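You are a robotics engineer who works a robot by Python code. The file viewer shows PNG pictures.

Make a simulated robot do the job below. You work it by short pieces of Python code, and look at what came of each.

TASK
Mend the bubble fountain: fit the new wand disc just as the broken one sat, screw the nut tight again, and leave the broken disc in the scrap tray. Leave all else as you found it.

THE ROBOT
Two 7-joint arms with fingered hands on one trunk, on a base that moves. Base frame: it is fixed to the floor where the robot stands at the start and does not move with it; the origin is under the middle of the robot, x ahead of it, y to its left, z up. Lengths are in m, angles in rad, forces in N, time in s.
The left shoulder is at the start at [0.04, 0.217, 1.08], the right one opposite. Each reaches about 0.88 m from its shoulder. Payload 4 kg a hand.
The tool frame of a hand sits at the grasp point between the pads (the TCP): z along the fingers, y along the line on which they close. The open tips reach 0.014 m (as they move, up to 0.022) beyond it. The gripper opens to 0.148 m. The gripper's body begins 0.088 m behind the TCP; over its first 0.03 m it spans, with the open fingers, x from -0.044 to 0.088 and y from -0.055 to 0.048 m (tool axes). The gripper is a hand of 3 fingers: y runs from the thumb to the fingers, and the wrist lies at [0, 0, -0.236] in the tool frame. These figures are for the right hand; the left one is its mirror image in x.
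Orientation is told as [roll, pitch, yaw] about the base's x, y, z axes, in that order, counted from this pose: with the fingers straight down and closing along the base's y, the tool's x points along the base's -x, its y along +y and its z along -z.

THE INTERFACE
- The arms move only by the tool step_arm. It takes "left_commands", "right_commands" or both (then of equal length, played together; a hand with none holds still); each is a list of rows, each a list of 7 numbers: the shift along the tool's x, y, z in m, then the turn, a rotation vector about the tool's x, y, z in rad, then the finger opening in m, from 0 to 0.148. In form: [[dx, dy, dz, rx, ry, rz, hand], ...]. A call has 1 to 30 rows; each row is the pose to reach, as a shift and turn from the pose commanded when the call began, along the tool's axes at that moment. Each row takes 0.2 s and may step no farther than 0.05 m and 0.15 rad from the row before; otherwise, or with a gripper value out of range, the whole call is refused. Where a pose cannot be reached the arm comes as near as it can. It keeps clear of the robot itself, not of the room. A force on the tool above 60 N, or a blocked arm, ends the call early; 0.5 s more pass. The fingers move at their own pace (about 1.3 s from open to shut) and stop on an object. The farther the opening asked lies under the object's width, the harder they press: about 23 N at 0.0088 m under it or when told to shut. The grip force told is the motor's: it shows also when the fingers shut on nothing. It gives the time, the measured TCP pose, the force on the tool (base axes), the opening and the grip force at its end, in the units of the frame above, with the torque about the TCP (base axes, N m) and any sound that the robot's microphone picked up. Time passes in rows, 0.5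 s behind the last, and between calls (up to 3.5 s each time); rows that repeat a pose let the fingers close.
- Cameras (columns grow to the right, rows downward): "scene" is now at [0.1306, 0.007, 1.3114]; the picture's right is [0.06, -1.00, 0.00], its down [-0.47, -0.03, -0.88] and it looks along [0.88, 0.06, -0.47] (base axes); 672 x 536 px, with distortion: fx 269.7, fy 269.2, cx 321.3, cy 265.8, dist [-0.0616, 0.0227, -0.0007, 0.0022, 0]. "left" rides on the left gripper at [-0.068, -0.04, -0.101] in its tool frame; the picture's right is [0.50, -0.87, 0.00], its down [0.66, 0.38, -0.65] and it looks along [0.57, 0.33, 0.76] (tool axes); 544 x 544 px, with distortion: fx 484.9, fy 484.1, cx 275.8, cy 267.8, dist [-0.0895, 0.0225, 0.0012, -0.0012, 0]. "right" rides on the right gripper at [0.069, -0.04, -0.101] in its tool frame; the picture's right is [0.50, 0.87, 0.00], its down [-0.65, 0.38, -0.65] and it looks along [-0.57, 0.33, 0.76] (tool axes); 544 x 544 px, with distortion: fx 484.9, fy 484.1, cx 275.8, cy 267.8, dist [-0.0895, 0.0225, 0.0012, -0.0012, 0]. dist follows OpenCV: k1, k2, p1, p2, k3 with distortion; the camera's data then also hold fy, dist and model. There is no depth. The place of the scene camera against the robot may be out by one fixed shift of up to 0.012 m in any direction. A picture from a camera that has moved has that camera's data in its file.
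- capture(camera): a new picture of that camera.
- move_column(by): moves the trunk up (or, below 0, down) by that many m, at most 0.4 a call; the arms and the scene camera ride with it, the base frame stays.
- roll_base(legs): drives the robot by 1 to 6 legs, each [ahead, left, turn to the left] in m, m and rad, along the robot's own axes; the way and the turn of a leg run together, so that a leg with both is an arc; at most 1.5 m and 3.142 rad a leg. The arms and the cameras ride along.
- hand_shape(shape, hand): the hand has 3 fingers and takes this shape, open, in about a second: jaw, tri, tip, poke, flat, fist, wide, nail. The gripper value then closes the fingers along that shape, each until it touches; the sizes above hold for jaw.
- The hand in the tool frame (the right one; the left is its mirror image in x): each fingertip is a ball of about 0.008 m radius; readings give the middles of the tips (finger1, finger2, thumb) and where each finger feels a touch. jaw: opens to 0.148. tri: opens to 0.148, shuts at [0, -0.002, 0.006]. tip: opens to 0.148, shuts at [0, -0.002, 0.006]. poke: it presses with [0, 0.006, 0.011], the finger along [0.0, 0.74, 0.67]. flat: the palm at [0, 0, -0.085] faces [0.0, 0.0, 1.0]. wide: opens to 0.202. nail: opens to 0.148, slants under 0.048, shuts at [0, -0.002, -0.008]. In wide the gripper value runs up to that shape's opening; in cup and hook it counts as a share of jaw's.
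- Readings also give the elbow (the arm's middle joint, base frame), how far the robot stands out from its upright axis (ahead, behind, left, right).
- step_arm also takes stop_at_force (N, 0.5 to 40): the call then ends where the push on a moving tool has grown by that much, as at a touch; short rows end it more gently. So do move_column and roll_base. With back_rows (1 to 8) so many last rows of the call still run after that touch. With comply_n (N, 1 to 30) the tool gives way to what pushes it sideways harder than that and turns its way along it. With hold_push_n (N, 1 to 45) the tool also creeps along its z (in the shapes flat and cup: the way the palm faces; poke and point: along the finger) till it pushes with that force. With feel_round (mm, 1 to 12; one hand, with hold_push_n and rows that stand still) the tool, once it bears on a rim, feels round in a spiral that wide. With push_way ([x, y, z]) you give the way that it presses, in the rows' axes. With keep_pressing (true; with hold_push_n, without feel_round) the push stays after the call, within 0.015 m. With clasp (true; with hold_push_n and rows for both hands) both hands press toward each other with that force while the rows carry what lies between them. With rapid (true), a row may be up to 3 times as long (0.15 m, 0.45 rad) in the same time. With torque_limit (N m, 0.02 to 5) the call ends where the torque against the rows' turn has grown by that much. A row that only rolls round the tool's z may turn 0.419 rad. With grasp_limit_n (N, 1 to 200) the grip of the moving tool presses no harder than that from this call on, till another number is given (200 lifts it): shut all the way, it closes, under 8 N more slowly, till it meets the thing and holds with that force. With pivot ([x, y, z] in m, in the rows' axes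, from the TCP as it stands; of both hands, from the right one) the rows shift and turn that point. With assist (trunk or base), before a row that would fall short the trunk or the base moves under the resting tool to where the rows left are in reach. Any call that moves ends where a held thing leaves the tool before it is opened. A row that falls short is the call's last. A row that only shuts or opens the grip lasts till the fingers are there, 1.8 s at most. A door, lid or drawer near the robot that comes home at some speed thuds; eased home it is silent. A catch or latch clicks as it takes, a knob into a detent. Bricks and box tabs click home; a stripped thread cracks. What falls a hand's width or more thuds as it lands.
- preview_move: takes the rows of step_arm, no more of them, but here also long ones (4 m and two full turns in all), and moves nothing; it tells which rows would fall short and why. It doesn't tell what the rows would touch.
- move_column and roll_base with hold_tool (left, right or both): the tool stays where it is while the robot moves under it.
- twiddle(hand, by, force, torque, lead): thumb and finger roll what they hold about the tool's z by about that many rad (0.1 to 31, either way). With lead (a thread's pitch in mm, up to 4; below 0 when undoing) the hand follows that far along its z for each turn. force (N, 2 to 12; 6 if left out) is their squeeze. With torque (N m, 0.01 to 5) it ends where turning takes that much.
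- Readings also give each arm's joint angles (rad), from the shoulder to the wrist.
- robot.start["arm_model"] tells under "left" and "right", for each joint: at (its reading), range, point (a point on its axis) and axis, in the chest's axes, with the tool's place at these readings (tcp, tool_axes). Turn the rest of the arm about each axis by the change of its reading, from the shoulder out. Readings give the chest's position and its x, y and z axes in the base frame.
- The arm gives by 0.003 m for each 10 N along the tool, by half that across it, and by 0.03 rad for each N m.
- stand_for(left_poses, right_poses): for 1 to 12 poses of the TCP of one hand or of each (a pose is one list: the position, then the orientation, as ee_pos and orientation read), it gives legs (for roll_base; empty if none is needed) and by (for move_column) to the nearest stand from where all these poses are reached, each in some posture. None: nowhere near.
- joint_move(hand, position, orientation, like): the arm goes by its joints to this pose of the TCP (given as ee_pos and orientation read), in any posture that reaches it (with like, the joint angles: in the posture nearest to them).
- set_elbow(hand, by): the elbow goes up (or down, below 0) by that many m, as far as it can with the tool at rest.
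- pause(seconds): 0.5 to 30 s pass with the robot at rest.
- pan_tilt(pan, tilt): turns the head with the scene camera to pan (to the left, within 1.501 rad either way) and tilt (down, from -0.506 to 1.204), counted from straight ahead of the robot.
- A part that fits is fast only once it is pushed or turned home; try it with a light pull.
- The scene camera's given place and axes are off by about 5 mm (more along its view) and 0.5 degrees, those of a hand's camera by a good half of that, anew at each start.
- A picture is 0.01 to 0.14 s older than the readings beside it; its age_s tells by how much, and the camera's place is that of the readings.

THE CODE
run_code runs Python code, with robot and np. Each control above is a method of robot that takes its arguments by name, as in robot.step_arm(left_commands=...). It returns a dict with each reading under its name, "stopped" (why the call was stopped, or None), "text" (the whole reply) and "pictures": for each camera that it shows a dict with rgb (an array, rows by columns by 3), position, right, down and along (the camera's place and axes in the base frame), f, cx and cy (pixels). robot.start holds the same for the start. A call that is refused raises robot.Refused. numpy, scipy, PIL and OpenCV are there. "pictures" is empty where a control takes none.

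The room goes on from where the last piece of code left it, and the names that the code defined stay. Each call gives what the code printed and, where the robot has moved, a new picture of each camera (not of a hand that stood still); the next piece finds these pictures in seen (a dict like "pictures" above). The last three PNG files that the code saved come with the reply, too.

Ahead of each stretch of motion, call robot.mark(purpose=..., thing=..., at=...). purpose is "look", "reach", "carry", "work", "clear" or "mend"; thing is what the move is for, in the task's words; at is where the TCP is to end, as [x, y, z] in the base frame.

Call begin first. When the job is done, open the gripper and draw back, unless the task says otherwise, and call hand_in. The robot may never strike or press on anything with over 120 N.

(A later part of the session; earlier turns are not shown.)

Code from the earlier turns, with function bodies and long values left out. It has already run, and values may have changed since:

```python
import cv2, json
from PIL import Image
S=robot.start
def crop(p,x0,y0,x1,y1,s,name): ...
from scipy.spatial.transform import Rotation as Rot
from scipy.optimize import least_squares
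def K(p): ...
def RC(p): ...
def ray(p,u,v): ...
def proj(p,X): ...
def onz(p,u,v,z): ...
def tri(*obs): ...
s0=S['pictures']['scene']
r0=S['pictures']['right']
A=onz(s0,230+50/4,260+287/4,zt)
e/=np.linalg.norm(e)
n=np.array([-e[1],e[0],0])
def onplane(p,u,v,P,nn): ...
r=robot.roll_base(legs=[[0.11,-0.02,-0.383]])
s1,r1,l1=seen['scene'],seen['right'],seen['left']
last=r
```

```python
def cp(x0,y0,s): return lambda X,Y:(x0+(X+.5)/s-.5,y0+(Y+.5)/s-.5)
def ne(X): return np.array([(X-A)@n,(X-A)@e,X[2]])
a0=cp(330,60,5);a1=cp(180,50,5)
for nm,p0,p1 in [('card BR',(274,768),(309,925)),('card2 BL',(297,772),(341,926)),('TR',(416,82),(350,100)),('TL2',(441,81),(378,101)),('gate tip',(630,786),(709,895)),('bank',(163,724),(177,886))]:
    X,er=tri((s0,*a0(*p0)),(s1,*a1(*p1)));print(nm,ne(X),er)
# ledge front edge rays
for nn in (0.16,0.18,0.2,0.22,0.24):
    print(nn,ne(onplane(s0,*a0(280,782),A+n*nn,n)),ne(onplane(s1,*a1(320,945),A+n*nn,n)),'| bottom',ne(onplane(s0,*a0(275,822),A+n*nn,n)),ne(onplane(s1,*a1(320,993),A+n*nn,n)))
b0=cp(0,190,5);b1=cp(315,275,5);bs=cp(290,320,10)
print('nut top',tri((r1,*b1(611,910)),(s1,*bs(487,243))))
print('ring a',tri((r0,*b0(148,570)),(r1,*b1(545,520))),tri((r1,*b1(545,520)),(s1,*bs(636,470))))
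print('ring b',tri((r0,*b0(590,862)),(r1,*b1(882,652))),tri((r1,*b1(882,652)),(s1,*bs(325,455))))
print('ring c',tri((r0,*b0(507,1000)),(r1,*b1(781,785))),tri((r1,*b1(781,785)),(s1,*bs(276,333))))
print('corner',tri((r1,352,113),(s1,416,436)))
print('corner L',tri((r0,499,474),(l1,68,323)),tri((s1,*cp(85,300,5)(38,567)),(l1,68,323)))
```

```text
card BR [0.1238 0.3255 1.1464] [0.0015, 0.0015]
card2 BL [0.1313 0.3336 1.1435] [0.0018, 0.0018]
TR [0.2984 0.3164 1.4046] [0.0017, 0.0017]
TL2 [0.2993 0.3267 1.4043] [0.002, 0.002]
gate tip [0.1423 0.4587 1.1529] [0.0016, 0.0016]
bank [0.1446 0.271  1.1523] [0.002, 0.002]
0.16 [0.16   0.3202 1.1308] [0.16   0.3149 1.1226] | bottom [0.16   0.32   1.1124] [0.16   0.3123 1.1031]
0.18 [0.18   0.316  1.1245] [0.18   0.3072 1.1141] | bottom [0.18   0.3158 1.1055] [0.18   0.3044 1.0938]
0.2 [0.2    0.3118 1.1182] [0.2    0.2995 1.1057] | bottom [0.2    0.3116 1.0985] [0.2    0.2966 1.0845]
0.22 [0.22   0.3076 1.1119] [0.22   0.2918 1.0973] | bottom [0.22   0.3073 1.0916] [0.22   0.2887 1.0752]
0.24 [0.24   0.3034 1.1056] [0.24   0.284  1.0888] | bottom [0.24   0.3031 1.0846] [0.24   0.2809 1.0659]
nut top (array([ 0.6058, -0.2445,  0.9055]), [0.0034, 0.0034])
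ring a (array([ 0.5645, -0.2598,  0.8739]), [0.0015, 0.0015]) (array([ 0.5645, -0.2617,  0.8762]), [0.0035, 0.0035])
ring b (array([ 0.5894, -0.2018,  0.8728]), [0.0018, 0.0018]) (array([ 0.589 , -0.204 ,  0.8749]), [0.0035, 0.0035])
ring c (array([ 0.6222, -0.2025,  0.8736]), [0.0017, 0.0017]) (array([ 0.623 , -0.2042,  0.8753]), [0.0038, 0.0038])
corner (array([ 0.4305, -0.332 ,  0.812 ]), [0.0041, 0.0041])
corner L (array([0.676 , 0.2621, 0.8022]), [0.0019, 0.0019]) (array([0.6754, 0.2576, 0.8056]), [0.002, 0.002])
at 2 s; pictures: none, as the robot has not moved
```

```python
print('shelf-wall',ne(onplane(s1,*a1(330,775),A+n*.35,n)),ne(onplane(s0,*a0(303,668),A+n*.35,n)))
def up(p,s=3): return cv2.cvtColor(cv2.resize(p['rgb'],None,fx=s,fy=s,interpolation=cv2.INTER_CUBIC),cv2.COLOR_RGB2GRAY)
sift=cv2.SIFT_create(contrastThreshold=0.015)
k0,d0=sift.detectAndCompute(up(s0),None);k1,d1=sift.detectAndCompute(up(s1),None)
ms=cv2.BFMatcher().knnMatch(d0,d1,k=2)
M=np.array([[*k0[m.queryIdx].pt,*k1[m.trainIdx].pt] for m,m2 in ms if m.distance<0.7*m2.distance]);M=(M+.5)/3-.5
M=M[np.linalg.norm(M[:,:2]-M[:,2:],axis=1)>20]
out=[]
for m in M:
    X,er=tri((s0,m[0],m[1]),(s1,m[2],m[3]))
    if er[0]<0.006: out.append([*m,*ne(X),er[0]])
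out=np.array(out);out=out[np.argsort(out[:,6])]
print(len(out));print(np.round(out[::max(1,len(out)//70)],3))
im=cv2.resize(s1['rgb'],None,fx=2,fy=2,interpolation=cv2.INTER_CUBIC);Image.fromarray(im).save('a.png')
```

```text
shelf-wall [0.35   0.2588 1.1333] [0.35   0.2858 1.1377]
434
[[311.641 415.019 230.323 455.454   0.319   0.031  -0.009   0.   ]
 [385.015 365.748 285.569 405.493   0.049   0.388   0.806   0.005]
 [390.413 217.803 251.045 238.789   0.136   0.337   1.134   0.002]
 [256.067 187.276  70.179 218.403   0.157  -0.024   1.16    0.002]
 [465.211 210.065 329.703 219.914   0.147   0.472   1.167   0.001]
 [450.63  202.194 312.529 212.998   0.144   0.444   1.179   0.001]
 [461.182 199.015 323.85  208.305   0.159   0.462   1.184   0.002]
 [450.812 192.643 312.087 202.436   0.166   0.441   1.192   0.002]
 [461.989 192.156 322.5   200.213   0.158   0.46    1.197   0.001]
 [245.999 163.842  48.761 187.085   0.19   -0.077   1.212   0.003]
 [428.989 174.52  286.051 183.181   0.196   0.393   1.218   0.002]
 [521.827 182.144 379.285 184.238   0.172   0.553   1.222   0.002]
 [270.846 159.788  84.969 179.363   0.192   0.005   1.226   0.002]
 [256.59  151.63   63.891 169.491   0.219  -0.06    1.241   0.003]
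 [554.049 170.845 405.123 170.278   0.168   0.591   1.245   0.001]
 [385.364 154.78  232.591 164.399   0.202   0.297   1.25    0.002]
 [430.286 156.909 283.348 163.212   0.202   0.389   1.251   0.002]
 [431.172 155.958 283.834 162.223   0.198   0.39    1.253   0.002]
 [479.097 157.992 334.352 161.901   0.2     0.477   1.254   0.002]
 [283.101 147.455 100.685 162.096   0.214   0.03    1.255   0.002]
 [341.394 148.869 178.577 159.939   0.212   0.191   1.257   0.002]
 [616.484 167.418 453.081 164.69    0.125   0.649   1.26    0.   ]
 [441.339 149.803 294.452 154.535   0.219   0.406   1.264   0.002]
 [486.68  152.237 340.59  154.383   0.21    0.488   1.265   0.002]
 [605.783 154.022 443.357 150.2     0.271   0.682   1.268   0.   ]
 [563.766 154.95  410.078 153.647   0.172   0.597   1.27    0.001]
 [478.983 148.179 331.631 150.212   0.203   0.473   1.272   0.001]
 [555.359 149.922 402.379 149.729   0.171   0.583   1.276   0.002]
 [408.801 139.807 256.616 145.014   0.221   0.339   1.28    0.002]
 [348.699 136.254 185.055 143.646   0.227   0.202   1.284   0.002]
 [302.941 134.249 124.898 143.03    0.229   0.08    1.286   0.002]
 [403.04  166.562  36.519 224.716  -0.229   0.41    1.288   0.001]
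 [525.707 139.111 374.738 139.015   0.217   0.545   1.289   0.002]
 [458.682 135.895 309.656 137.762   0.23    0.433   1.29    0.002]
 [309.154 131.509 132.83  139.429   0.233   0.096   1.292   0.002]
 [357.139 131.369 194.956 137.105   0.238   0.218   1.294   0.002]
 [461.526 133.982 311.376 135.163   0.218   0.437   1.295   0.001]
 [412.666 132.075 259.463 134.941   0.232   0.343   1.295   0.002]
 [504.737 133.577 354.255 133.519   0.224   0.51    1.297   0.001]
 [357.996 128.596 194.924 133.591   0.235   0.221   1.3     0.002]
 [308.823 125.137 130.997 131.253   0.24    0.091   1.306   0.002]
 [376.658 123.128 212.013 130.757   0.178   0.279   1.308   0.005]
 [322.748 123.828 149.396 129.019   0.243   0.128   1.309   0.002]
 [457.203 124.865 305.566 125.075   0.233   0.426   1.31    0.001]
 [372.663 119.962 210.653 122.544   0.24    0.252   1.317   0.002]
 [435.055 118.409 276.851 117.001   0.181   0.387   1.322   0.   ]
 [328.245 116.917 154.893 119.849   0.249   0.14    1.324   0.002]
 [557.167 115.256 397.758 114.325   0.252   0.586   1.328   0.002]
 [410.08   36.691 557.666 238.687  -0.35    0.432   1.331   0.006]
 [482.421 111.105 328.859 109.807   0.254   0.465   1.335   0.002]
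 [495.646 108.75  341.578 107.126   0.264   0.488   1.34    0.002]
 [336.924 108.052 164.235 108.426   0.259   0.157   1.343   0.002]
 [480.316 104.325 325.747 102.439   0.265   0.459   1.347   0.002]
 [255.224 105.385  45.828 103.834   0.266  -0.088   1.356   0.003]
 [287.337 102.67   95.406 101.263   0.271   0.013   1.359   0.003]
 [342.13   99.785 169.791  97.933   0.275   0.163   1.361   0.002]
 [469.65   94.225 313.113  91.3     0.272   0.436   1.365   0.002]
 [257.776 100.889  48.619  96.265   0.277  -0.087   1.368   0.002]
 [525.102  90.138 365.32   87.87    0.279   0.529   1.37    0.001]
 [535.814  88.75  374.678  87.048   0.287   0.546   1.373   0.002]
 [529.681  87.524 368.895  85.606   0.283   0.535   1.375   0.002]
 [300.208  93.704 111.438  89.354   0.279   0.047   1.378   0.002]
 [270.283  94.082  66.946  88.294   0.284  -0.048   1.382   0.003]
 [299.314  90.931 109.771  85.542   0.286   0.041   1.385   0.002]
 [497.911  81.722 338.827  78.672   0.294   0.481   1.387   0.002]
 [297.522  90.022 107.294  83.988   0.291   0.033   1.388   0.002]
 [480.72   81.022 322.084  77.043   0.293   0.451   1.39    0.002]
 [306.293  87.533 118.936  80.966   0.291   0.058   1.393   0.002]
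 [326.252  85.562 145.968  79.253   0.293   0.113   1.395   0.002]
 [430.284  79.407 269.509  74.174   0.294   0.354   1.396   0.002]
 [480.799  76.368 321.495  72.336   0.303   0.449   1.398   0.002]
 [502.436  74.552 341.857  71.15    0.302   0.486   1.4     0.002]
 [492.713  73.391 332.848  69.135   0.312   0.47    1.404   0.001]]
at 2 s; pictures: a.png
```

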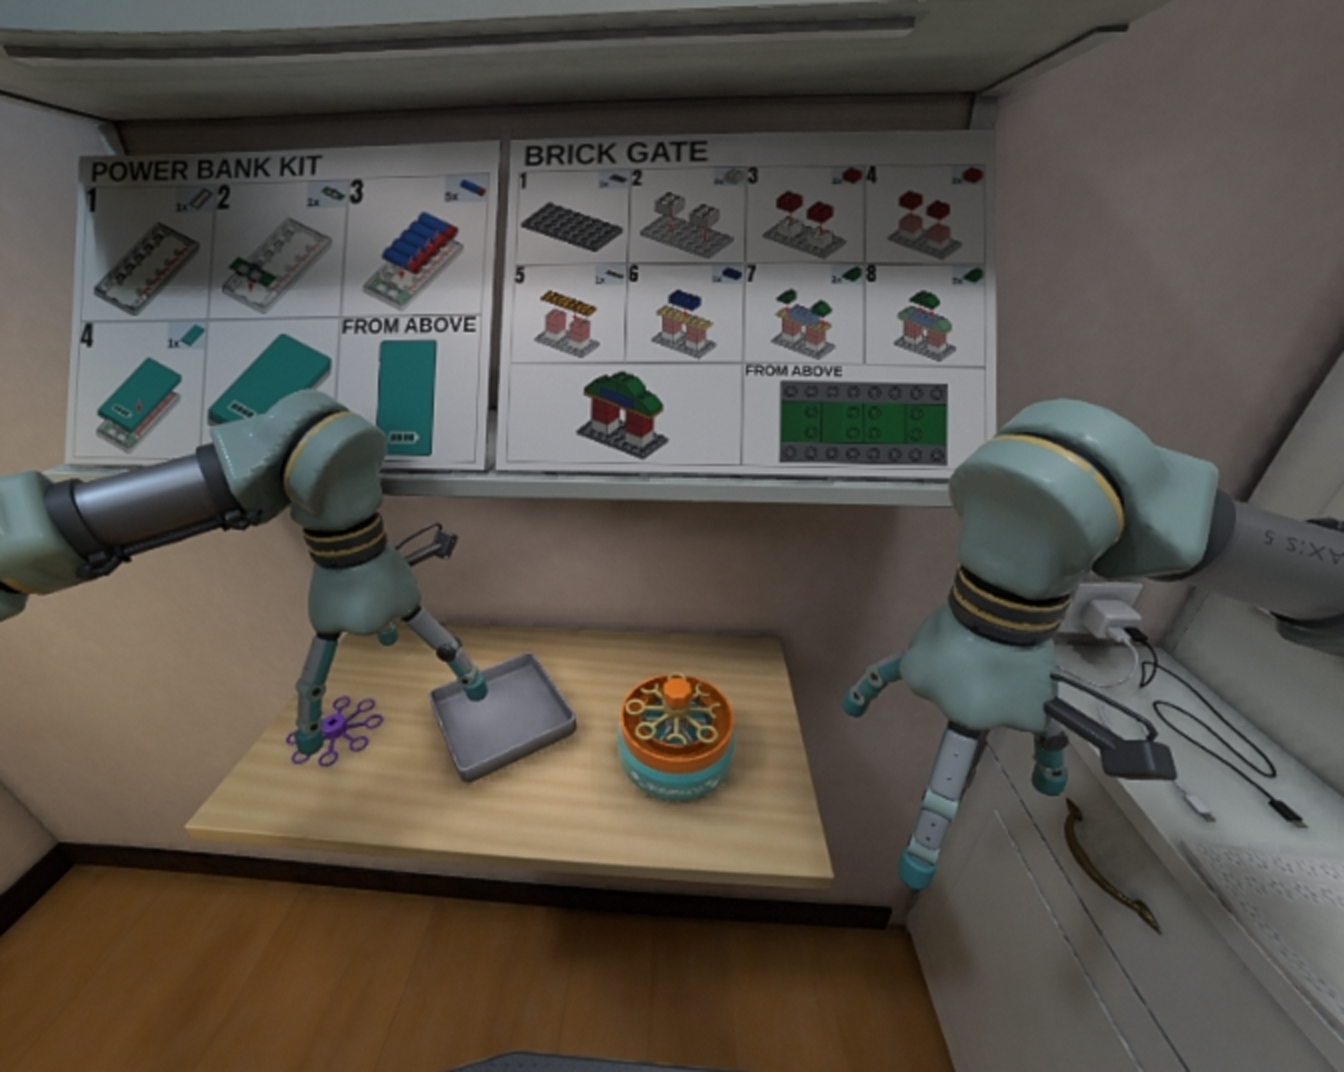

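```python
def overlay(p,x0,y0,x1,y1,s,name,pts=(),lines=(),gain=1.0,grid=0):
    im=cv2.resize(p['rgb'][y0:y1,x0:x1],None,fx=s,fy=s,interpolation=cv2.INTER_CUBIC)
    im=np.clip(im.astype(float)*gain,0,255).astype(np.uint8).copy()
    f=lambda uv:((uv-[x0,y0]+.5)*s-.5)
    for X in pts:
        q=f(proj(p,X)[0]);cv2.drawMarker(im,(int(round(q[0])),int(round(q[1]))),(255,0,0),cv2.MARKER_CROSS,14,1)
    for L in lines:
        q=f(proj(p,L));cv2.polylines(im,[np.round(q*16).astype(np.int32)],False,(255,255,0),1,cv2.LINE_AA,4)
    Image.fromarray(im).save(name)
def circ(c,rad,ax=(0,0,1),N=73):
    ax=np.array(ax,float);ax/=np.linalg.norm(ax);u=np.cross(ax,[1,0,0.01]);u/=np.linalg.norm(u);v=np.cross(ax,u)
    t=np.linspace(0,2*np.pi,N)[:,None];return np.array(c)+rad*(np.cos(t)*u+np.sin(t)*v)
def fk(hand,q,rd):
    m=S['arm_model'][hand];Rm=np.eye(3);t=np.zeros(3);P=[];Ax=[]
    for i in range(7):
        p=Rm@np.array(m['point'][i])+t;a=Rm@np.array(m['axis'][i]);a/=np.linalg.norm(a);P.append(p);Ax.append(a)
        Q=Rot.from_rotvec(a*(q[i]-m['at'][i])).as_matrix();Rm=Q@Rm;t=Q@(t-p)+p
    tcp=Rm@np.array(m['tcp'])+t;T=Rm@np.array(m['tool_axes']).T
    Cx=np.array(rd['chest axes']).T;c=np.array(rd['chest position'])
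    return np.array(P)@Cx.T+c,np.array(Ax)@Cx.T,Cx@tcp+c,Cx@T
for h in('left','right'):
    P,Ax,tcp,T=fk(h,last[h+'_joint angles'],last);print(h,tcp,last[h+'_ee_pos']);print(np.c_[P,Ax])
    P=P+np.array(last[h+'_ee_pos'])-tcp
    W=P[5]
    lines=[np.array([W-Ax[i]*.06,W+Ax[i]*.06]) for i in(4,5,6)]
    sg=1 if Ax[5][2]>0 else -1
    lines+=[circ(W+sg*Ax[5]*d,0.035,Ax[5]) for d in(0,)]
    if h=='left': overlay(s1,70,180,250,330,6,'a.png',[W],lines,1.3)
    else: overlay(s1,440,185,650,370,5,'b.png',[W],lines,1.3)
```

```text
left [0.6626 0.0314 0.9395] [0.6667, 0.0302, 0.9356]
[[ 0.1958  0.0795  1.081  -0.3747 -0.9271 -0.0002]
 [ 0.2221  0.1445  1.081  -0.2253  0.0909  0.97  ]
 [ 0.3177  0.1952  1.0985 -0.872  -0.4627 -0.1593]
 [ 0.5541  0.2869  1.143   0.1992 -0.0385 -0.9792]
 [ 0.6078  0.2113  1.157  -0.289   0.9524 -0.0962]
 [ 0.6625  0.0314  1.1751  0.4792  0.7211  0.5003]
 [ 0.6626  0.0314  1.1201 -0.0002 -0.      1.    ]]
right [ 0.4042 -0.3736  0.9582] [0.4092, -0.3748, 0.954]
[[ 0.0861 -0.192   1.0809 -0.3747 -0.9271 -0.0002]
 [ 0.0598 -0.257   1.0809  0.093  -0.0374 -0.995 ]
 [ 0.1036 -0.3572  1.0888  0.3987 -0.9142  0.0717]
 [ 0.2311 -0.579   1.1171 -0.332  -0.0711  0.9406]
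 [ 0.3024 -0.5253  1.1463  0.5398  0.8034  0.2513]
 [ 0.4043 -0.3736  1.1938 -0.1173  0.8579 -0.5003]
 [ 0.4043 -0.3736  1.1388 -0.0004 -0.0002 -1.    ]]
at 2 s; pictures: a.png, b.png
```

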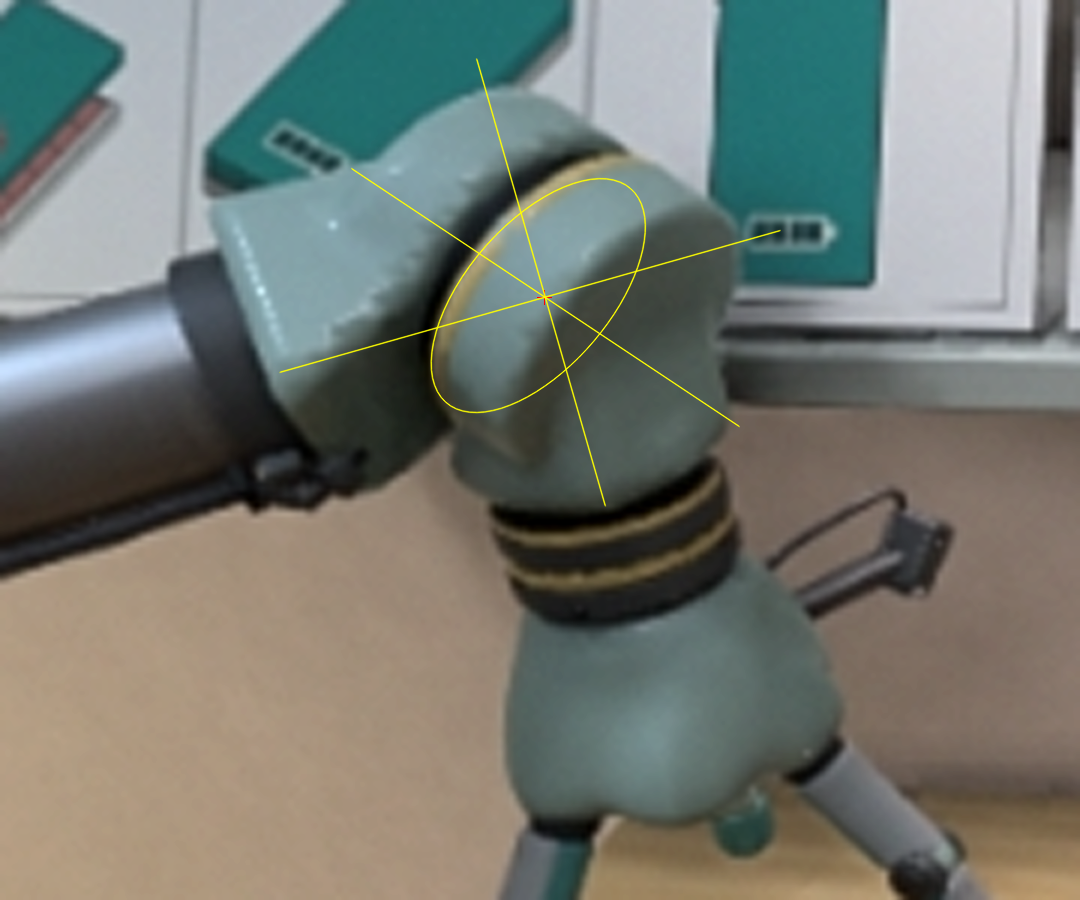

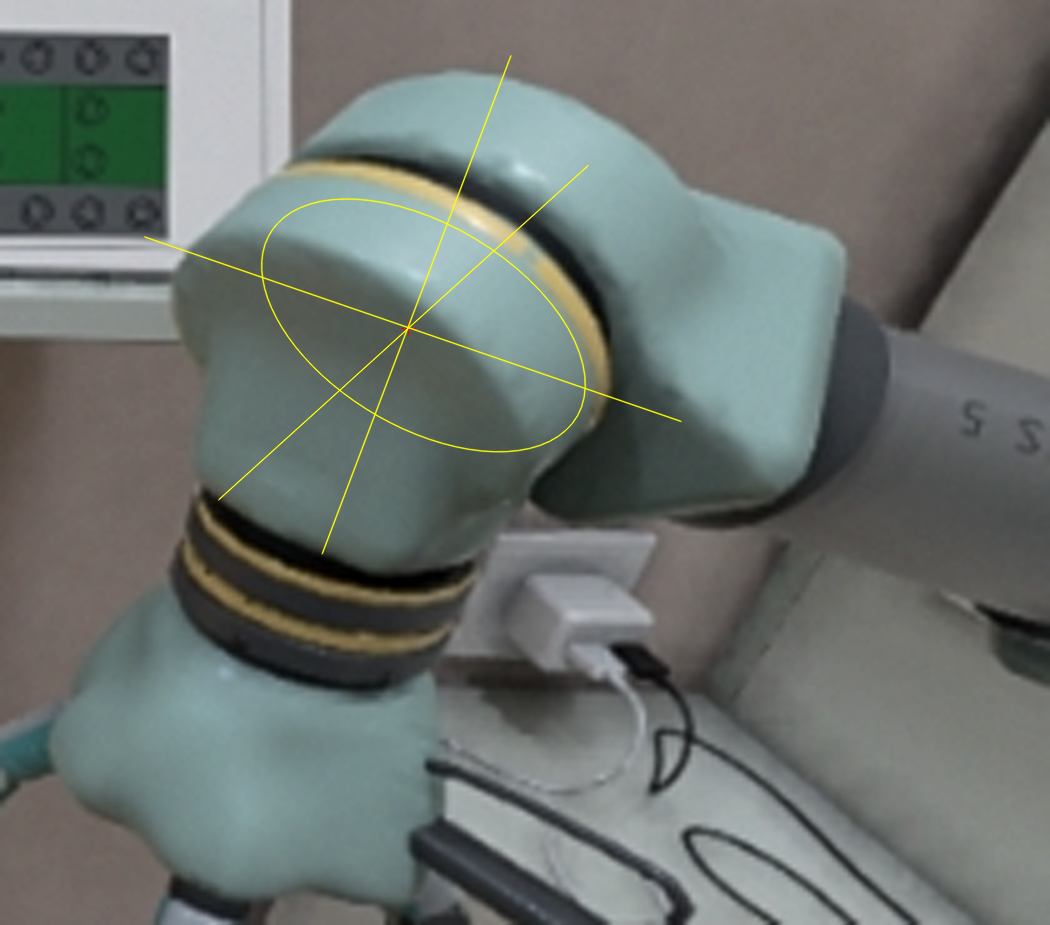

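```python
crop(s0,215,185,265,215,20,'a.png');crop(s1,10,220,60,250,20,'b.png')
# dense LK refinement for table/floor features by local homography warp
def undist(p,uv): return cv2.undistortPoints(np.array(uv,float).reshape(-1,1,2),K(p),np.array(p['dist'],float))[:,0]
def ortho(p,O,ex,ey,w,h,res):
    xs=np.arange(w)*res;ys=np.arange(h)*res
    X=O+xs[None,:,None]*ex+ys[:,None,None]*ey
    uv=proj(p,X.reshape(-1,3)).reshape(h,w,2).astype(np.float32)
    return cv2.remap(p['rgb'],uv[...,0],uv[...,1],cv2.INTER_CUBIC)
O=A+n*0.40-e*0.05
o0=ortho(s0,O,e,-n,750,450,0.001);o1=ortho(s1,O,e,-n,750,450,0.001)
Image.fromarray(np.vstack([o0,o1])).save('c.png')
```

```text
at 2 s; pictures: a.png, b.png, c.png
```

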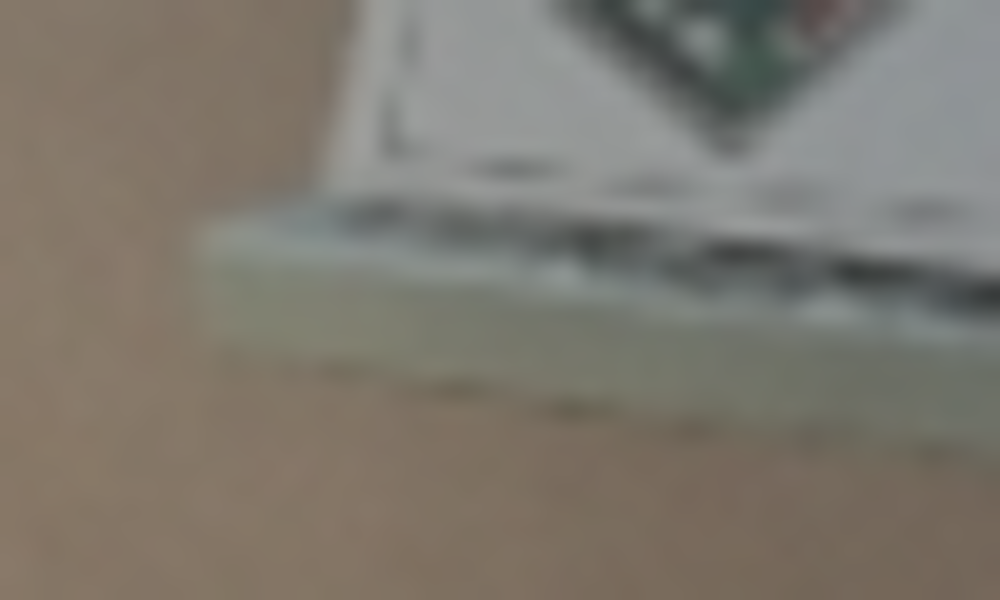

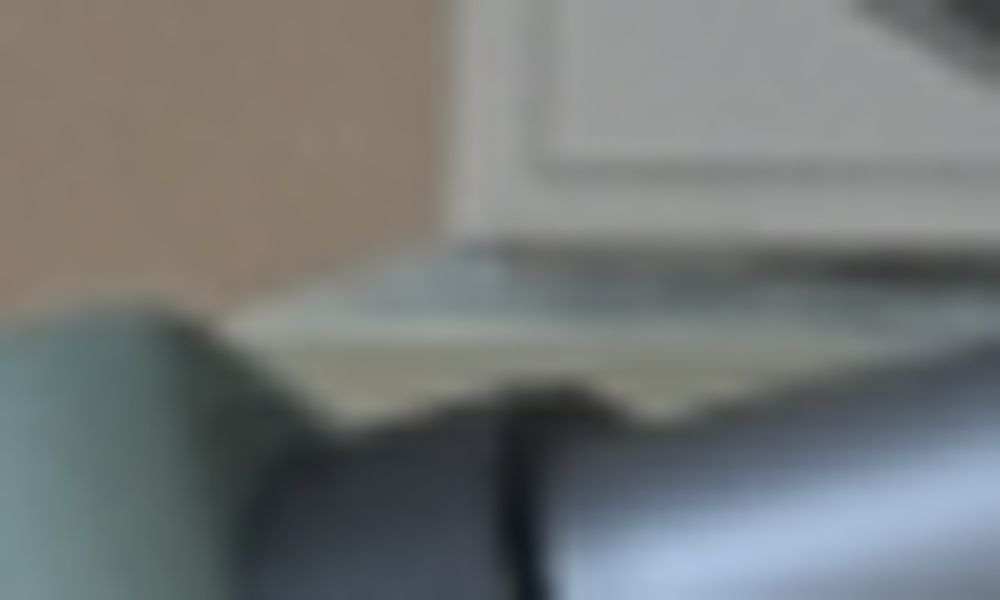

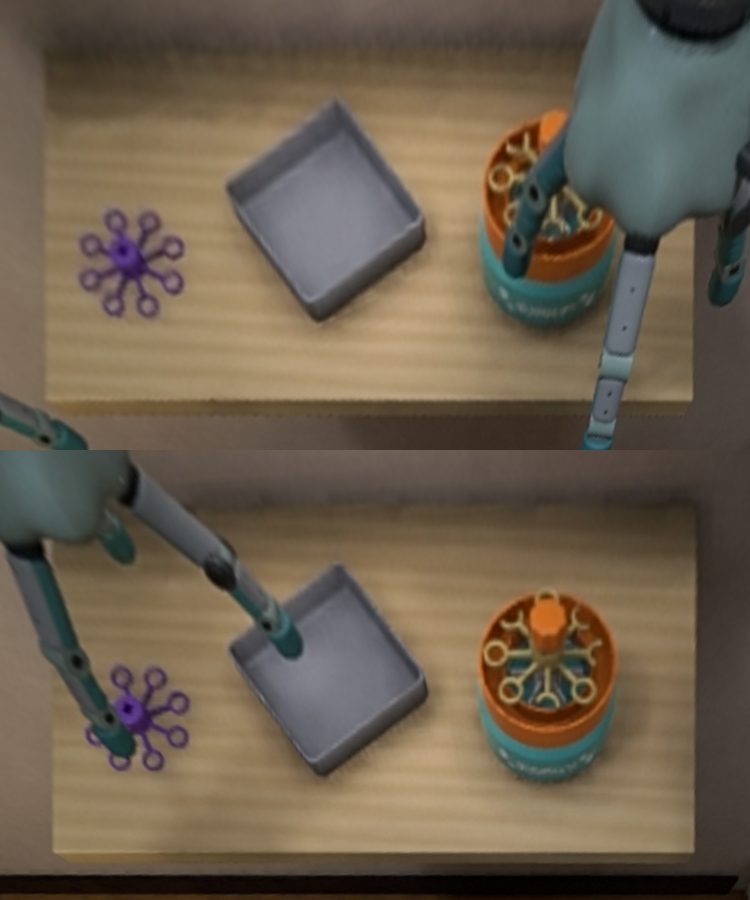

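```python
def o2px(p,x,y): return proj(p,O+e*x*.001-n*y*.001)[0]
man=[]
g0=cv2.cvtColor(o0,cv2.COLOR_RGB2GRAY).astype(np.float32);g1=cv2.cvtColor(o1,cv2.COLOR_RGB2GRAY).astype(np.float32)
def match(x,y,x1,y1,h=12,R=6):
    T=g0[y-h:y+h+1,x-h:x+h+1];I=g1[y1-h-R:y1+h+R+1,x1-h-R:x1+h+R+1]
    c=cv2.matchTemplate(I,T,cv2.TM_CCOEFF_NORMED);j,i=np.unravel_index(c.argmax(),c.shape)
    i=np.clip(i,1,2*R-1);j=np.clip(j,1,2*R-1)
    dx=.5*(c[j,i-1]-c[j,i+1])/(c[j,i-1]-2*c[j,i]+c[j,i+1]);dy=.5*(c[j-1,i]-c[j+1,i])/(c[j-1,i]-2*c[j,i]+c[j+1,i])
    return x1-R+i+dx,y1-R+j+dy,c.max()
tabl=[((115,220),(122,227)),((149,222),(154,228)),((174,246),(178,254)),((173,282),(177,287)),((149,307),(153,311)),((49,399),(55,400)),((691,399),(692,401))]
oth=[((228,187),(231,200)),((335,101),(339,116)),((424,222),(426,231)),((318,318),(320,324))]
for a,b in tabl+oth:
    x,y,c=match(*a,*b,h=9);print(a,round(x,1),round(y,1),round(c,2));man.append([*o2px(s0,*a),*o2px(s1,x,y)])
man+= [[224.3,196.3,20.3,235.8],[230.75,194,32,231.3],[*a0(274,768),*a1(309,925)],[*a0(297,772),*a1(341,926)]]
man=np.array(man)
good=out[(out[:,4]>0.1)&(out[:,6]>1.1)&(out[:,7]<0.003)][:,:4]
allm=np.vstack([man,good]);n0=undist(s0,allm[:,:2]);n1=undist(s1,allm[:,2:])
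def cams(x):
    Rm=Rot.from_rotvec(x[:3]).as_matrix();res=[]
    for p,d in((s0,x[6:12]),(s1,x[12:18])):
        R_=RC(p);res.append((np.array(p['position'])+R_@x[3:6]+d[3:],Rot.from_rotvec(d[:3]).as_matrix()@R_@Rm))
    return res
def pts3(x):
    (c0,R0),(c1,R1)=cams(x)
    d0=np.c_[n0,np.ones(len(n0))]@R0.T;d1=np.c_[n1,np.ones(len(n1))]@R1.T
    d0/=np.linalg.norm(d0,axis=1)[:,None];d1/=np.linalg.norm(d1,axis=1)[:,None]
    b=c1-c0;dd=(d0*d1).sum(1);t0=((d0@b)-dd*(d1@b))/(1-dd**2);t1=(dd*(d0@b)-(d1@b))/(1-dd**2)
    X0=c0+d0*t0[:,None];X1=c1+d1*t1[:,None];nn=np.cross(d0,d1);nn/=np.linalg.norm(nn,axis=1)[:,None]
    return (X0+X1)/2,((X0-X1)*nn).sum(1)/t1*270
def f(x):
    X,er=pts3(x)
    cp_=X[len(man):];pl=((cp_-A)@n-(x[18]+x[19]*(cp_[:,2]-1.14)+x[20]*((cp_-A)@e-.3)))
    return np.r_[er/0.3,pl/0.02,(X[:5,2]-0.8045)/0.003,(X[5:7,2]-0.803)/0.004,x[:3]/0.009,x[3:6]/0.007,x[6:9]/0.002,x[9:12]/0.0015,x[12:15]/0.002,x[15:18]/0.0015,x[20]/0.005]
x0=np.zeros(21);x0[18]=.13;x0[19]=.6
sol=least_squares(f,x0,loss='soft_l1');print(sol.x)
X,er=pts3(sol.x);print(np.median(abs(er)))
for i in range(len(man)):print(ne(X[i]),round(er[i],2))
```

```text
(115, 220) 120.8 226.2 0.89
(149, 222) 154.9 228.1 0.79
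(174, 246) 179.1 251.2 0.89
(173, 282) 178.0 286.7 0.91
(149, 307) 154.4 311.2 0.86
(49, 399) 56.3 401.6 0.97
(691, 399) 692.5 400.9 0.99
(228, 187) 231.0 198.4 0.98
(335, 101) 336.9 114.1 0.94
(424, 222) 425.5 230.9 0.94
(318, 318) 320.5 323.2 0.96
[-0.0068 -0.0084  0.0021  0.0027  0.0082 -0.0017 -0.0002 -0.0001  0.0006  0.0002 -0.0005 -0.0008  0.0005  0.0002 -0.0004 -0.0002  0.0005  0.0006
  0.1315  0.5789 -0.0018]
0.11757739149745502
[0.1528 0.0761 0.8062] 0.08
[0.1522 0.1086 0.8051] 0.21
[0.1298 0.1325 0.8048] 0.04
[0.0952 0.1314 0.8046] 0.01
[0.0718 0.1074 0.8037] 0.01
[-0.0149  0.0061  0.7997] 0.1
[-0.0149  0.6376  0.8039] 0.02
[0.1625 0.1957 0.8248] 0.19
[0.2383 0.2964 0.8275] 0.33
[0.1361 0.3783 0.8204] 0.18
[0.0548 0.2752 0.8114] -0.17
[ 0.1148 -0.1076  1.1274] 0.04
[ 0.1271 -0.0949  1.1319] 0.07
[0.1112 0.3274 1.1387] -0.34
[0.1191 0.3353 1.1355] 0.01
at 2 s; pictures: none, as the robot has not moved
```

```python
R0=np.diag([-1.,1,-1])
def Rtool(o): return Rot.from_euler('xyz',o).as_matrix()@R0
def pose(rd,h): return np.array(rd[h+'_ee_pos'],float),Rtool(rd[h+'_orientation'])
def tips(rd,h):
    p,R_=pose(rd,h);return p+np.array(rd[h+'_fingertips'])@R_.T
def ballline(p,c,rad):
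    return circ(c,rad,np.array(c)-p['position'])
TL=tips(last,'left');TR=tips(last,'right')
print(proj(s1,TL),proj(s1,TR))
overlay(s1,135,295,255,390,9,'a.png',TL,[ballline(s1,c,.008) for c in TL],1.3)
overlay(s1,410,325,545,455,8,'b.png',TR,[ballline(s1,c,.008) for c in TR],1.3)
ims=[]
for p,T_ in((r1,TR),(l1,TL)):
    print(proj(p,T_));overlay(p,230,370,330,470,6,'c.png',T_,[ballline(p,c,.008) for c in T_],1.3);ims.append(np.array(Image.open('c.png')))
Image.fromarray(np.hstack(ims)).save('c.png')
```

```text
[[192.5691 321.6956]
 [154.655  374.4516]
 [235.9163 348.9261]] [[454.5997 438.713 ]
 [425.3515 356.9482]
 [519.6143 394.9281]]
[[589.3839  90.96  ]
 [277.4645 404.3097]
 [-37.3694  87.8615]]
[[-28.6374  83.8864]
 [279.02   396.5422]
 [586.478   85.9205]]
at 2 s; pictures: a.png, b.png, c.png
```

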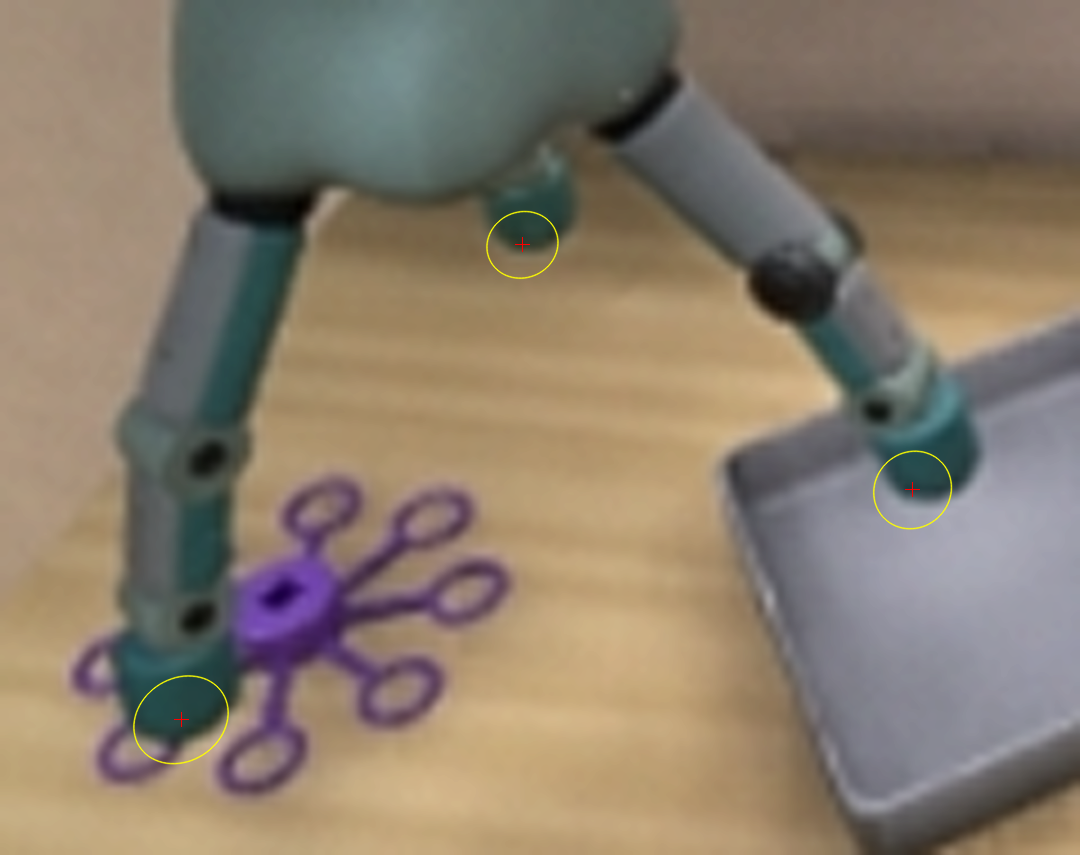

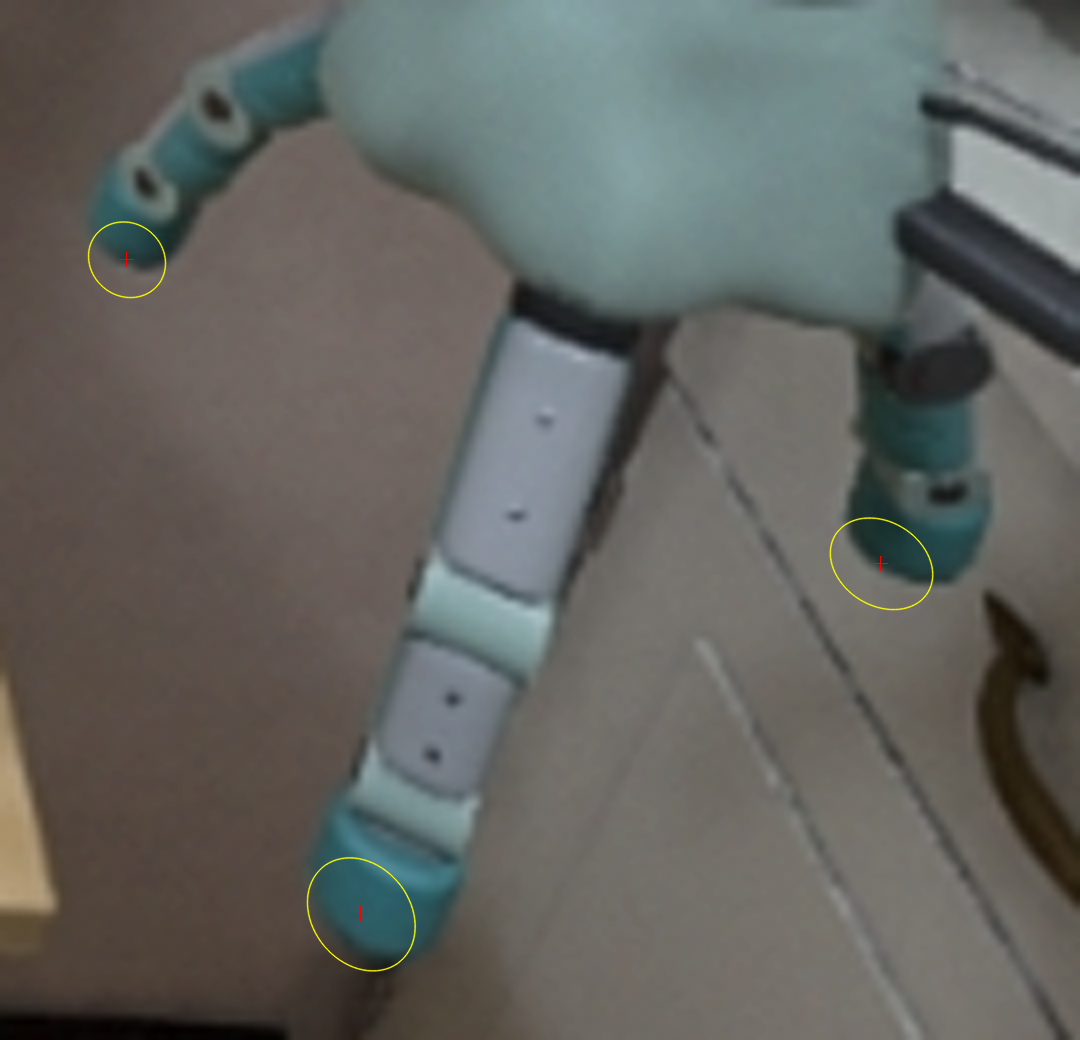

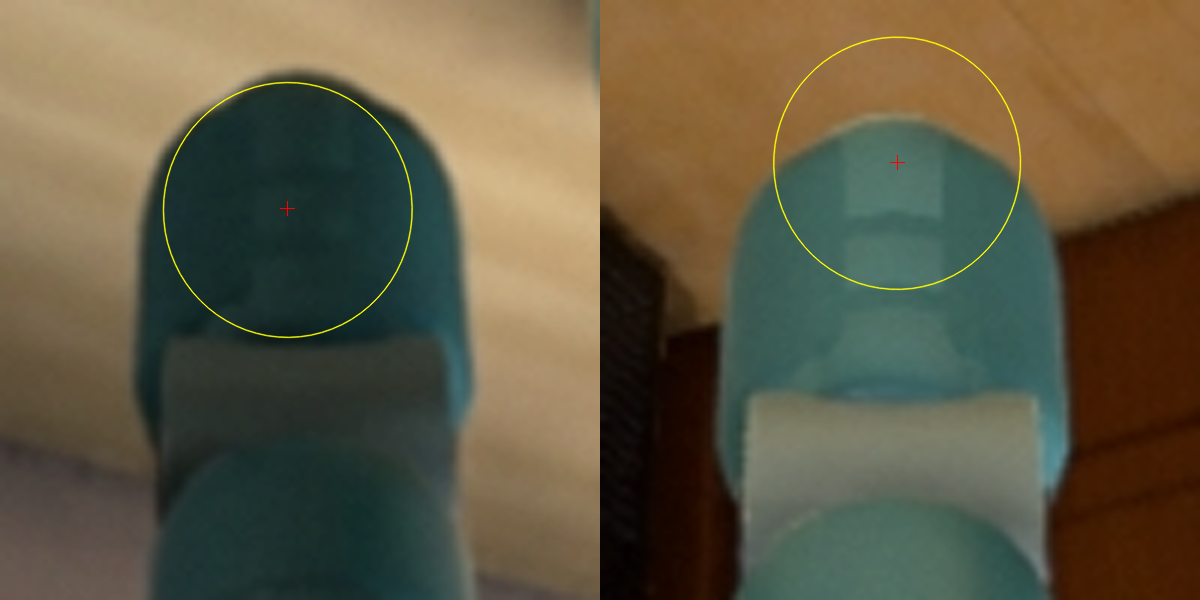

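```python
cl=cp(0,10,5);cr=cp(300,440,8)
# associate the new disc's rings
for uv in [(183,190),(427,491),(411,780),(191,911)]: print('l1',ne(onz(l1,*cl(*uv),0.8045)))
for uv in [(504,218),(737,231),(840,318),(762,418),(565,484),(352,470),(237,393),(294,288)]: print('r0',ne(onz(r0,*cr(*uv),0.8045)))
cs=cp(135,295,9)
for uv in [(322,512),(432,518),(468,592),(400,692),(263,757)]: print('s1',ne(onz(s1,*cs(*uv),0.8045)))
crop(r1,320,85,400,145,10,'a.png');crop(l1,40,295,110,345,10,'b.png');crop(r0,465,445,525,495,10,'c.png')
```

```text
l1 [0.1426 0.1263 0.8045]
l1 [0.1082 0.1254 0.8045]
l1 [0.0846 0.1005 0.8045]
l1 [0.0853 0.0663 0.8045]
r0 [0.1081 0.1281 0.8045]
r0 [0.085  0.1039 0.8045]
r0 [0.0863 0.0703 0.8045]
r0 [0.1107 0.048  0.8045]
r0 [0.1453 0.0469 0.8045]
r0 [0.1678 0.0722 0.8045]
r0 [0.1667 0.1056 0.8045]
r0 [0.1419 0.1288 0.8045]
s1 [0.1703 0.0732 0.8045]
s1 [0.171  0.1059 0.8045]
s1 [0.1461 0.1295 0.8045]
s1 [0.1122 0.1283 0.8045]
s1 [0.0895 0.1039 0.8045]
at 2 s; pictures: a.png, b.png, c.png
```

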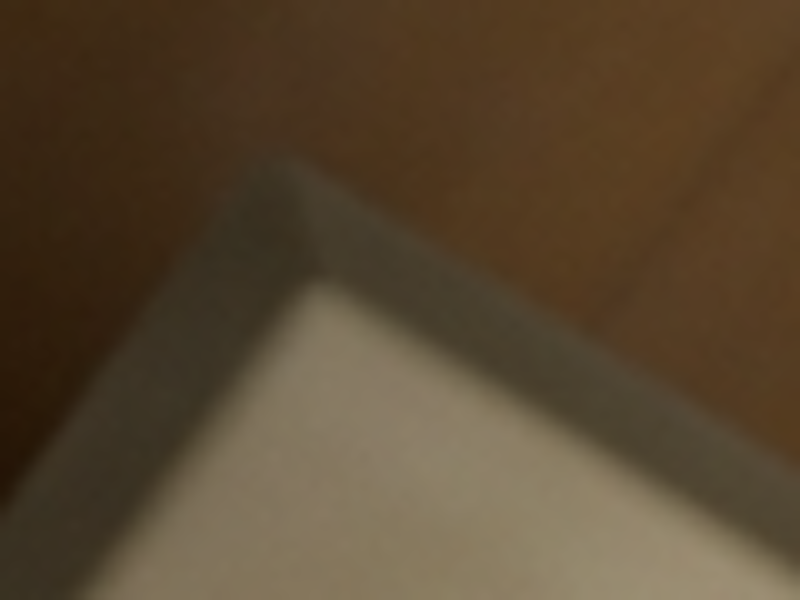

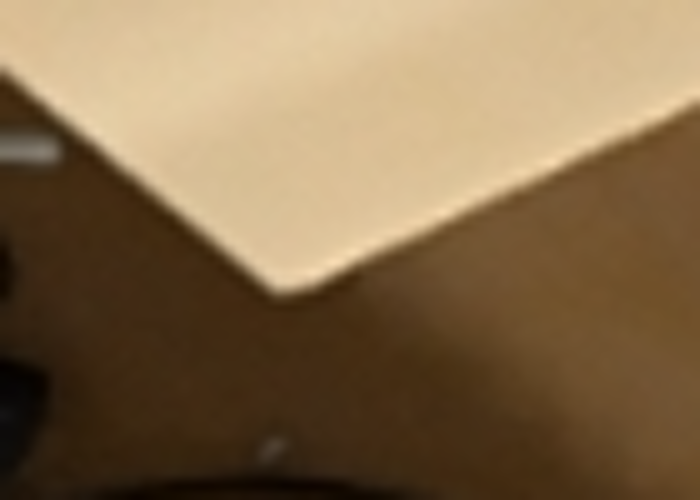

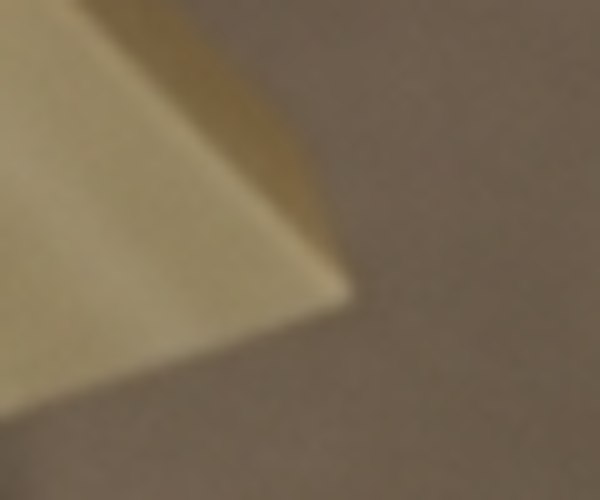

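```python
V={'s0':(s0,'s'),'s1':(s1,'s'),'r0':(r0,'r'),'r1':(r1,'r'),'l1':(l1,'l')}
tr={}
tr['cL']=dict(s0=o2px(s0,47,400),s1=o2px(s1,54,402),r0=cp(465,445,10)(360,298),l1=cp(40,295,10)(282,302))
tr['cR']=dict(s0=o2px(s0,693,400),s1=o2px(s1,694.5,402),r1=cp(320,85,10)(320,272))
tr['n0']=dict(s0=o2px(s0,174,246),s1=cs(468,592),r0=cr(294,288),l1=cl(183,190))
tr['n1']=dict(s0=o2px(s0,173,282),s1=cs(400,692),r0=cr(504,218),l1=cl(427,491))
tr['n2']=dict(s0=o2px(s0,149,307),s1=cs(263,757),r0=cr(737,231),l1=cl(411,780))
tr['n3']=dict(s0=o2px(s0,113,306),r0=cr(840,318),l1=cl(191,911))
tr['n6']=dict(s0=o2px(s0,115,220),s1=cs(322,512),r0=cr(352,470))
tr['n7']=dict(s0=o2px(s0,149,222),s1=cs(432,518),r0=cr(237,393))
tr['hub']=dict(s1=cs(282,595),r0=cr(548,437),s0=cp(230,260,4)(254,199))
tr['oa']=dict(r0=b0(148,570),r1=b1(545,520),s1=bs(636,470))
tr['ob']=dict(r0=b0(590,862),r1=b1(882,652),s1=bs(325,455))
tr['oc']=dict(r0=b0(507,1000),r1=b1(781,785),s1=bs(276,333),s0=cp(230,260,4)(781,284))
tr['dot1']=dict(r0=b0(328,146),r1=b1(487,110));tr['dot2']=dict(r0=b0(380,195),r1=b1(558,141))
tr['nut']=dict(r1=b1(611,910),s1=bs(487,243))
tr['tip']=dict(s0=(224.3,196.3),s1=(20.3,235.8));tr['cBL']=dict(s0=(230.75,194),s1=(32,231.3))
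for i,m in enumerate(good[::8]): tr['g%d'%i]=dict(s0=m[:2],s1=m[2:])
names=list(tr)
fix=[('s1',TL[0],cs(530,212),1),('s1',TL[1],cs(178,690),1),('s1',TL[2],cs(928,455),1)]
cb=cp(410,325,8);cc=cp(230,370,6)
fix+=[('s1',TR[0],cb(385,905),1),('s1',TR[1],cb(135,232),1),('s1',TR[2],cb(910,535),1),('r1',TR[1],cc(302,200),3),('l1',TL[1],cc(293,245),3)]
def adj(p,m,d=None):
    R_=RC(p);c=np.array(p['position'])+R_@m[3:6];R_=R_@Rot.from_rotvec(m[:3]).as_matrix()
    if d is not None: c=c+d[3:];R_=Rot.from_rotvec(d[:3]).as_matrix()@R_
    q=dict(p);q.update(position=c,right=R_[:,0],down=R_[:,1],along=R_[:,2]);return q
def unpack(x):
    mt=dict(s=x[:6],r=x[6:12],l=x[12:18]);cam={k:adj(V[k][0],mt[V[k][1]],x[18+6*i:24+6*i]) for i,k in enumerate(V)}
    return mt,cam,x[48:].reshape(-1,3)
idx={k:[i for i,nm in enumerate(names) if k in tr[nm]] for k in V}
def f(x):
    mt,cam,X=unpack(x);res=[]
    for k in V:
        uv=np.array([tr[names[i]][k] for i in idx[k]]);w=np.array([0.25 if names[i][0]=='g' else 0.5 for i in idx[k]])
        res.append(((proj(cam[k],X[idx[k]])-uv)/w[:,None]).ravel())
    for k,P_,uv,sg in fix: res.append((proj(cam[k],P_)[0]-uv)/sg)
    res+=[x[:3]/.008,x[3:6]/.007,x[6:9]/.005,x[9:12]/.003,x[12:15]/.005,x[15:18]/.003,(x[18:48].reshape(5,6)/[.002,.002,.002,.001,.001,.001]).ravel()]
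    z=X[2:8,2];res+=[(z-z.mean())/.0003,(X[:2,2]-z.mean()+.0015)/.001,(X[9:12,2]-X[9:12,2].mean())/.0003]
    return np.concatenate(res)
X0=np.array([tri(*[(V[k][0],*uv) for k,uv in tr[nm].items()])[0] for nm in names])
sol=least_squares(f,np.r_[np.zeros(48),X0.ravel()],loss='soft_l1',x_scale=0.003,max_nfev=25)
MT,CAM,X=unpack(sol.x);print(MT,np.sqrt(np.mean(sol.fun**2)));print(sol.x[18:48].reshape(5,6))
PT=dict(zip(names,X))
for nm in names[:17]:print(nm,PT[nm],ne(PT[nm]))
G=np.array([ne(PT[k]) for k in names[17:]]);co=np.linalg.lstsq(np.c_[np.ones(len(G)),G[:,2]-1.13,G[:,1]-.3],G[:,0],rcond=None)[0];print(co)
```

```text
{'s': array([-0.0069, -0.0036,  0.0043,  0.0009,  0.0033,  0.0037]), 'r': array([ 0.0003,  0.0034,  0.0008, -0.0011, -0.    ,  0.0018]), 'l': array([ 0.0024,  0.0013, -0.0007, -0.0001, -0.0029,  0.005 ])} 0.4258833440922552
[[-0.0003  0.0006 -0.0002  0.0002 -0.0007 -0.0004]
 [ 0.0004 -0.0004  0.0003  0.      0.0007  0.0002]
 [-0.0005  0.0012  0.0003 -0.0004 -0.0001 -0.001 ]
 [ 0.0005 -0.0012 -0.0001  0.0006 -0.0001  0.0007]
 [-0.0003 -0.0002  0.0003 -0.      0.     -0.0004]]
cL [0.6745 0.2621 0.7993] [-0.0049  0.      0.7993]
cR [ 0.4319 -0.3303  0.7998] [-0.0066  0.6401  0.7998]
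n0 [0.7624 0.0885 0.8012] [0.1419 0.1277 0.8012]
n1 [0.7313 0.1021 0.8012] [0.108  0.1268 0.8012]
n2 [0.7189 0.1335 0.8012] [0.0847 0.1024 0.8012]
n3 [0.7323 0.1644 0.8012] [0.0854 0.0687 0.8012]
n6 [0.8074 0.1316 0.8012] [0.1673 0.0709 0.8012]
n7 [0.794  0.1011 0.8011] [0.1665 0.1042 0.8011]
hub [0.763  0.1324 0.8132] [0.1259 0.0868 0.8132]
oa [ 0.5661 -0.2595  0.8719] [0.0911 0.524  0.8719]
ob [ 0.5901 -0.2017  0.8717] [0.0915 0.4614 0.8717]
oc [ 0.6236 -0.2021  0.8719] [0.1227 0.4492 0.8719]
dot1 [ 0.5461 -0.2621  0.8187] [0.0735 0.534  0.8187]
dot2 [ 0.5444 -0.2541  0.8252] [0.069  0.5272 0.8252]
nut [ 0.6069 -0.2425  0.9022] [0.1225 0.4929 0.9022]
tip [0.842  0.3179 1.127 ] [ 0.1293 -0.1148  1.127 ]
cBL [0.8487 0.3014 1.1316] [ 0.1417 -0.102   1.1316]
[ 0.1385  0.556  -0.0421]
at 2 s; pictures: none, as the robot has not moved
```

```python
def fitcirc(obs,x0):
    # obs: list of (cam, uv list); fit centre xyz and radius of a level circle
    def f(x):
        return np.concatenate([[np.linalg.norm(onz(p,u,v,x[2])[:2]-x[:2])-x[3] for u,v in L] for p,L in obs])
    s=least_squares(f,x0);return s.x,np.abs(s.fun).max()
c0,c1,cs1=CAM['r0'],CAM['r1'],CAM['s1']
rim,er=fitcirc([(c1,[b1(*q) for q in[(128,680),(200,540),(400,432),(640,392),(850,430),(965,560),(930,670),(200,805),(450,870)]]),(c0,[b0(*q) for q in[(80,423),(300,455),(560,585),(720,800),(690,940),(420,1055)]]),(cs1,[bs(*q) for q in[(208,395),(480,600),(762,400),(300,545),(680,540)]])],[.607,-.243,.865,.056]);print('rim',rim,er)
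F=rim[:2].copy()
def rz(p,uvs,rad,z0):
    s=least_squares(lambda z:[np.linalg.norm(onz(p,u,v,z[0])[:2]-F)-rad for u,v in uvs],[z0]);return s.x,s.fun
print('orange foot',rz(c1,[b1(*q) for q in[(620,266),(400,300),(220,392),(850,335)]],rim[3]+.001,.84))
print('base foot',[np.linalg.norm(onz(c1,*b1(*q),0.80)[:2]-F) for q in[(550,52),(300,112),(100,250),(750,90)]])
print('shoulder',rz(c1,[b1(*q) for q in[(600,196),(350,235),(150,365),(800,232)]],.064,.83))
ht,er=fitcirc([(CAM['l1'],[cl(*q) for q in[(0,484),(60,520),(100,590),(103,640),(70,700),(10,720)]]),(c0,[cr(*q) for q in[(452,432),(548,394),(642,425),(550,475)]])],[.763,.132,.813,.013]);print('new hub top',ht,er)
lines=[circ([*F,rim[2]],rim[3]),circ([*F,.80],.064),circ([*F,.9022],.0125),circ([*F,.8835],.0135),circ([*F,.8705],.0135),circ([*F,.8718],.044)]
overlay(c1,315,275,525,485,5,'a.png',[],lines,1.2);overlay(c0,0,190,200,430,5,'b.png',[],lines,1.2)
ND=np.array([0.763,0.1328])
overlay(CAM['l1'],0,10,130,220,5,'c.png',[],[circ([*ND,z],.0135) for z in(.80,.813)],1)
print(ne([*F,0]))
```

```text
rim [ 0.6083 -0.2425  0.8633  0.0588] 0.0007680502993052882
orange foot (array([0.8438]), array([ 0.0006,  0.0001, -0.0006, -0.0005]))
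base foot [np.float64(0.05803680387544888), np.float64(0.05553934691360137), np.float64(0.06039407801956758), np.float64(0.061433850300977484)]
shoulder (array([0.8345]), array([-0.0002,  0.0007, -0.0009,  0.0002]))
new hub top [0.7633 0.1326 0.8129 0.0137] 0.0004975615093789493
[0.1238 0.4924 0.    ]
at 2 s; pictures: a.png, b.png, c.png
```

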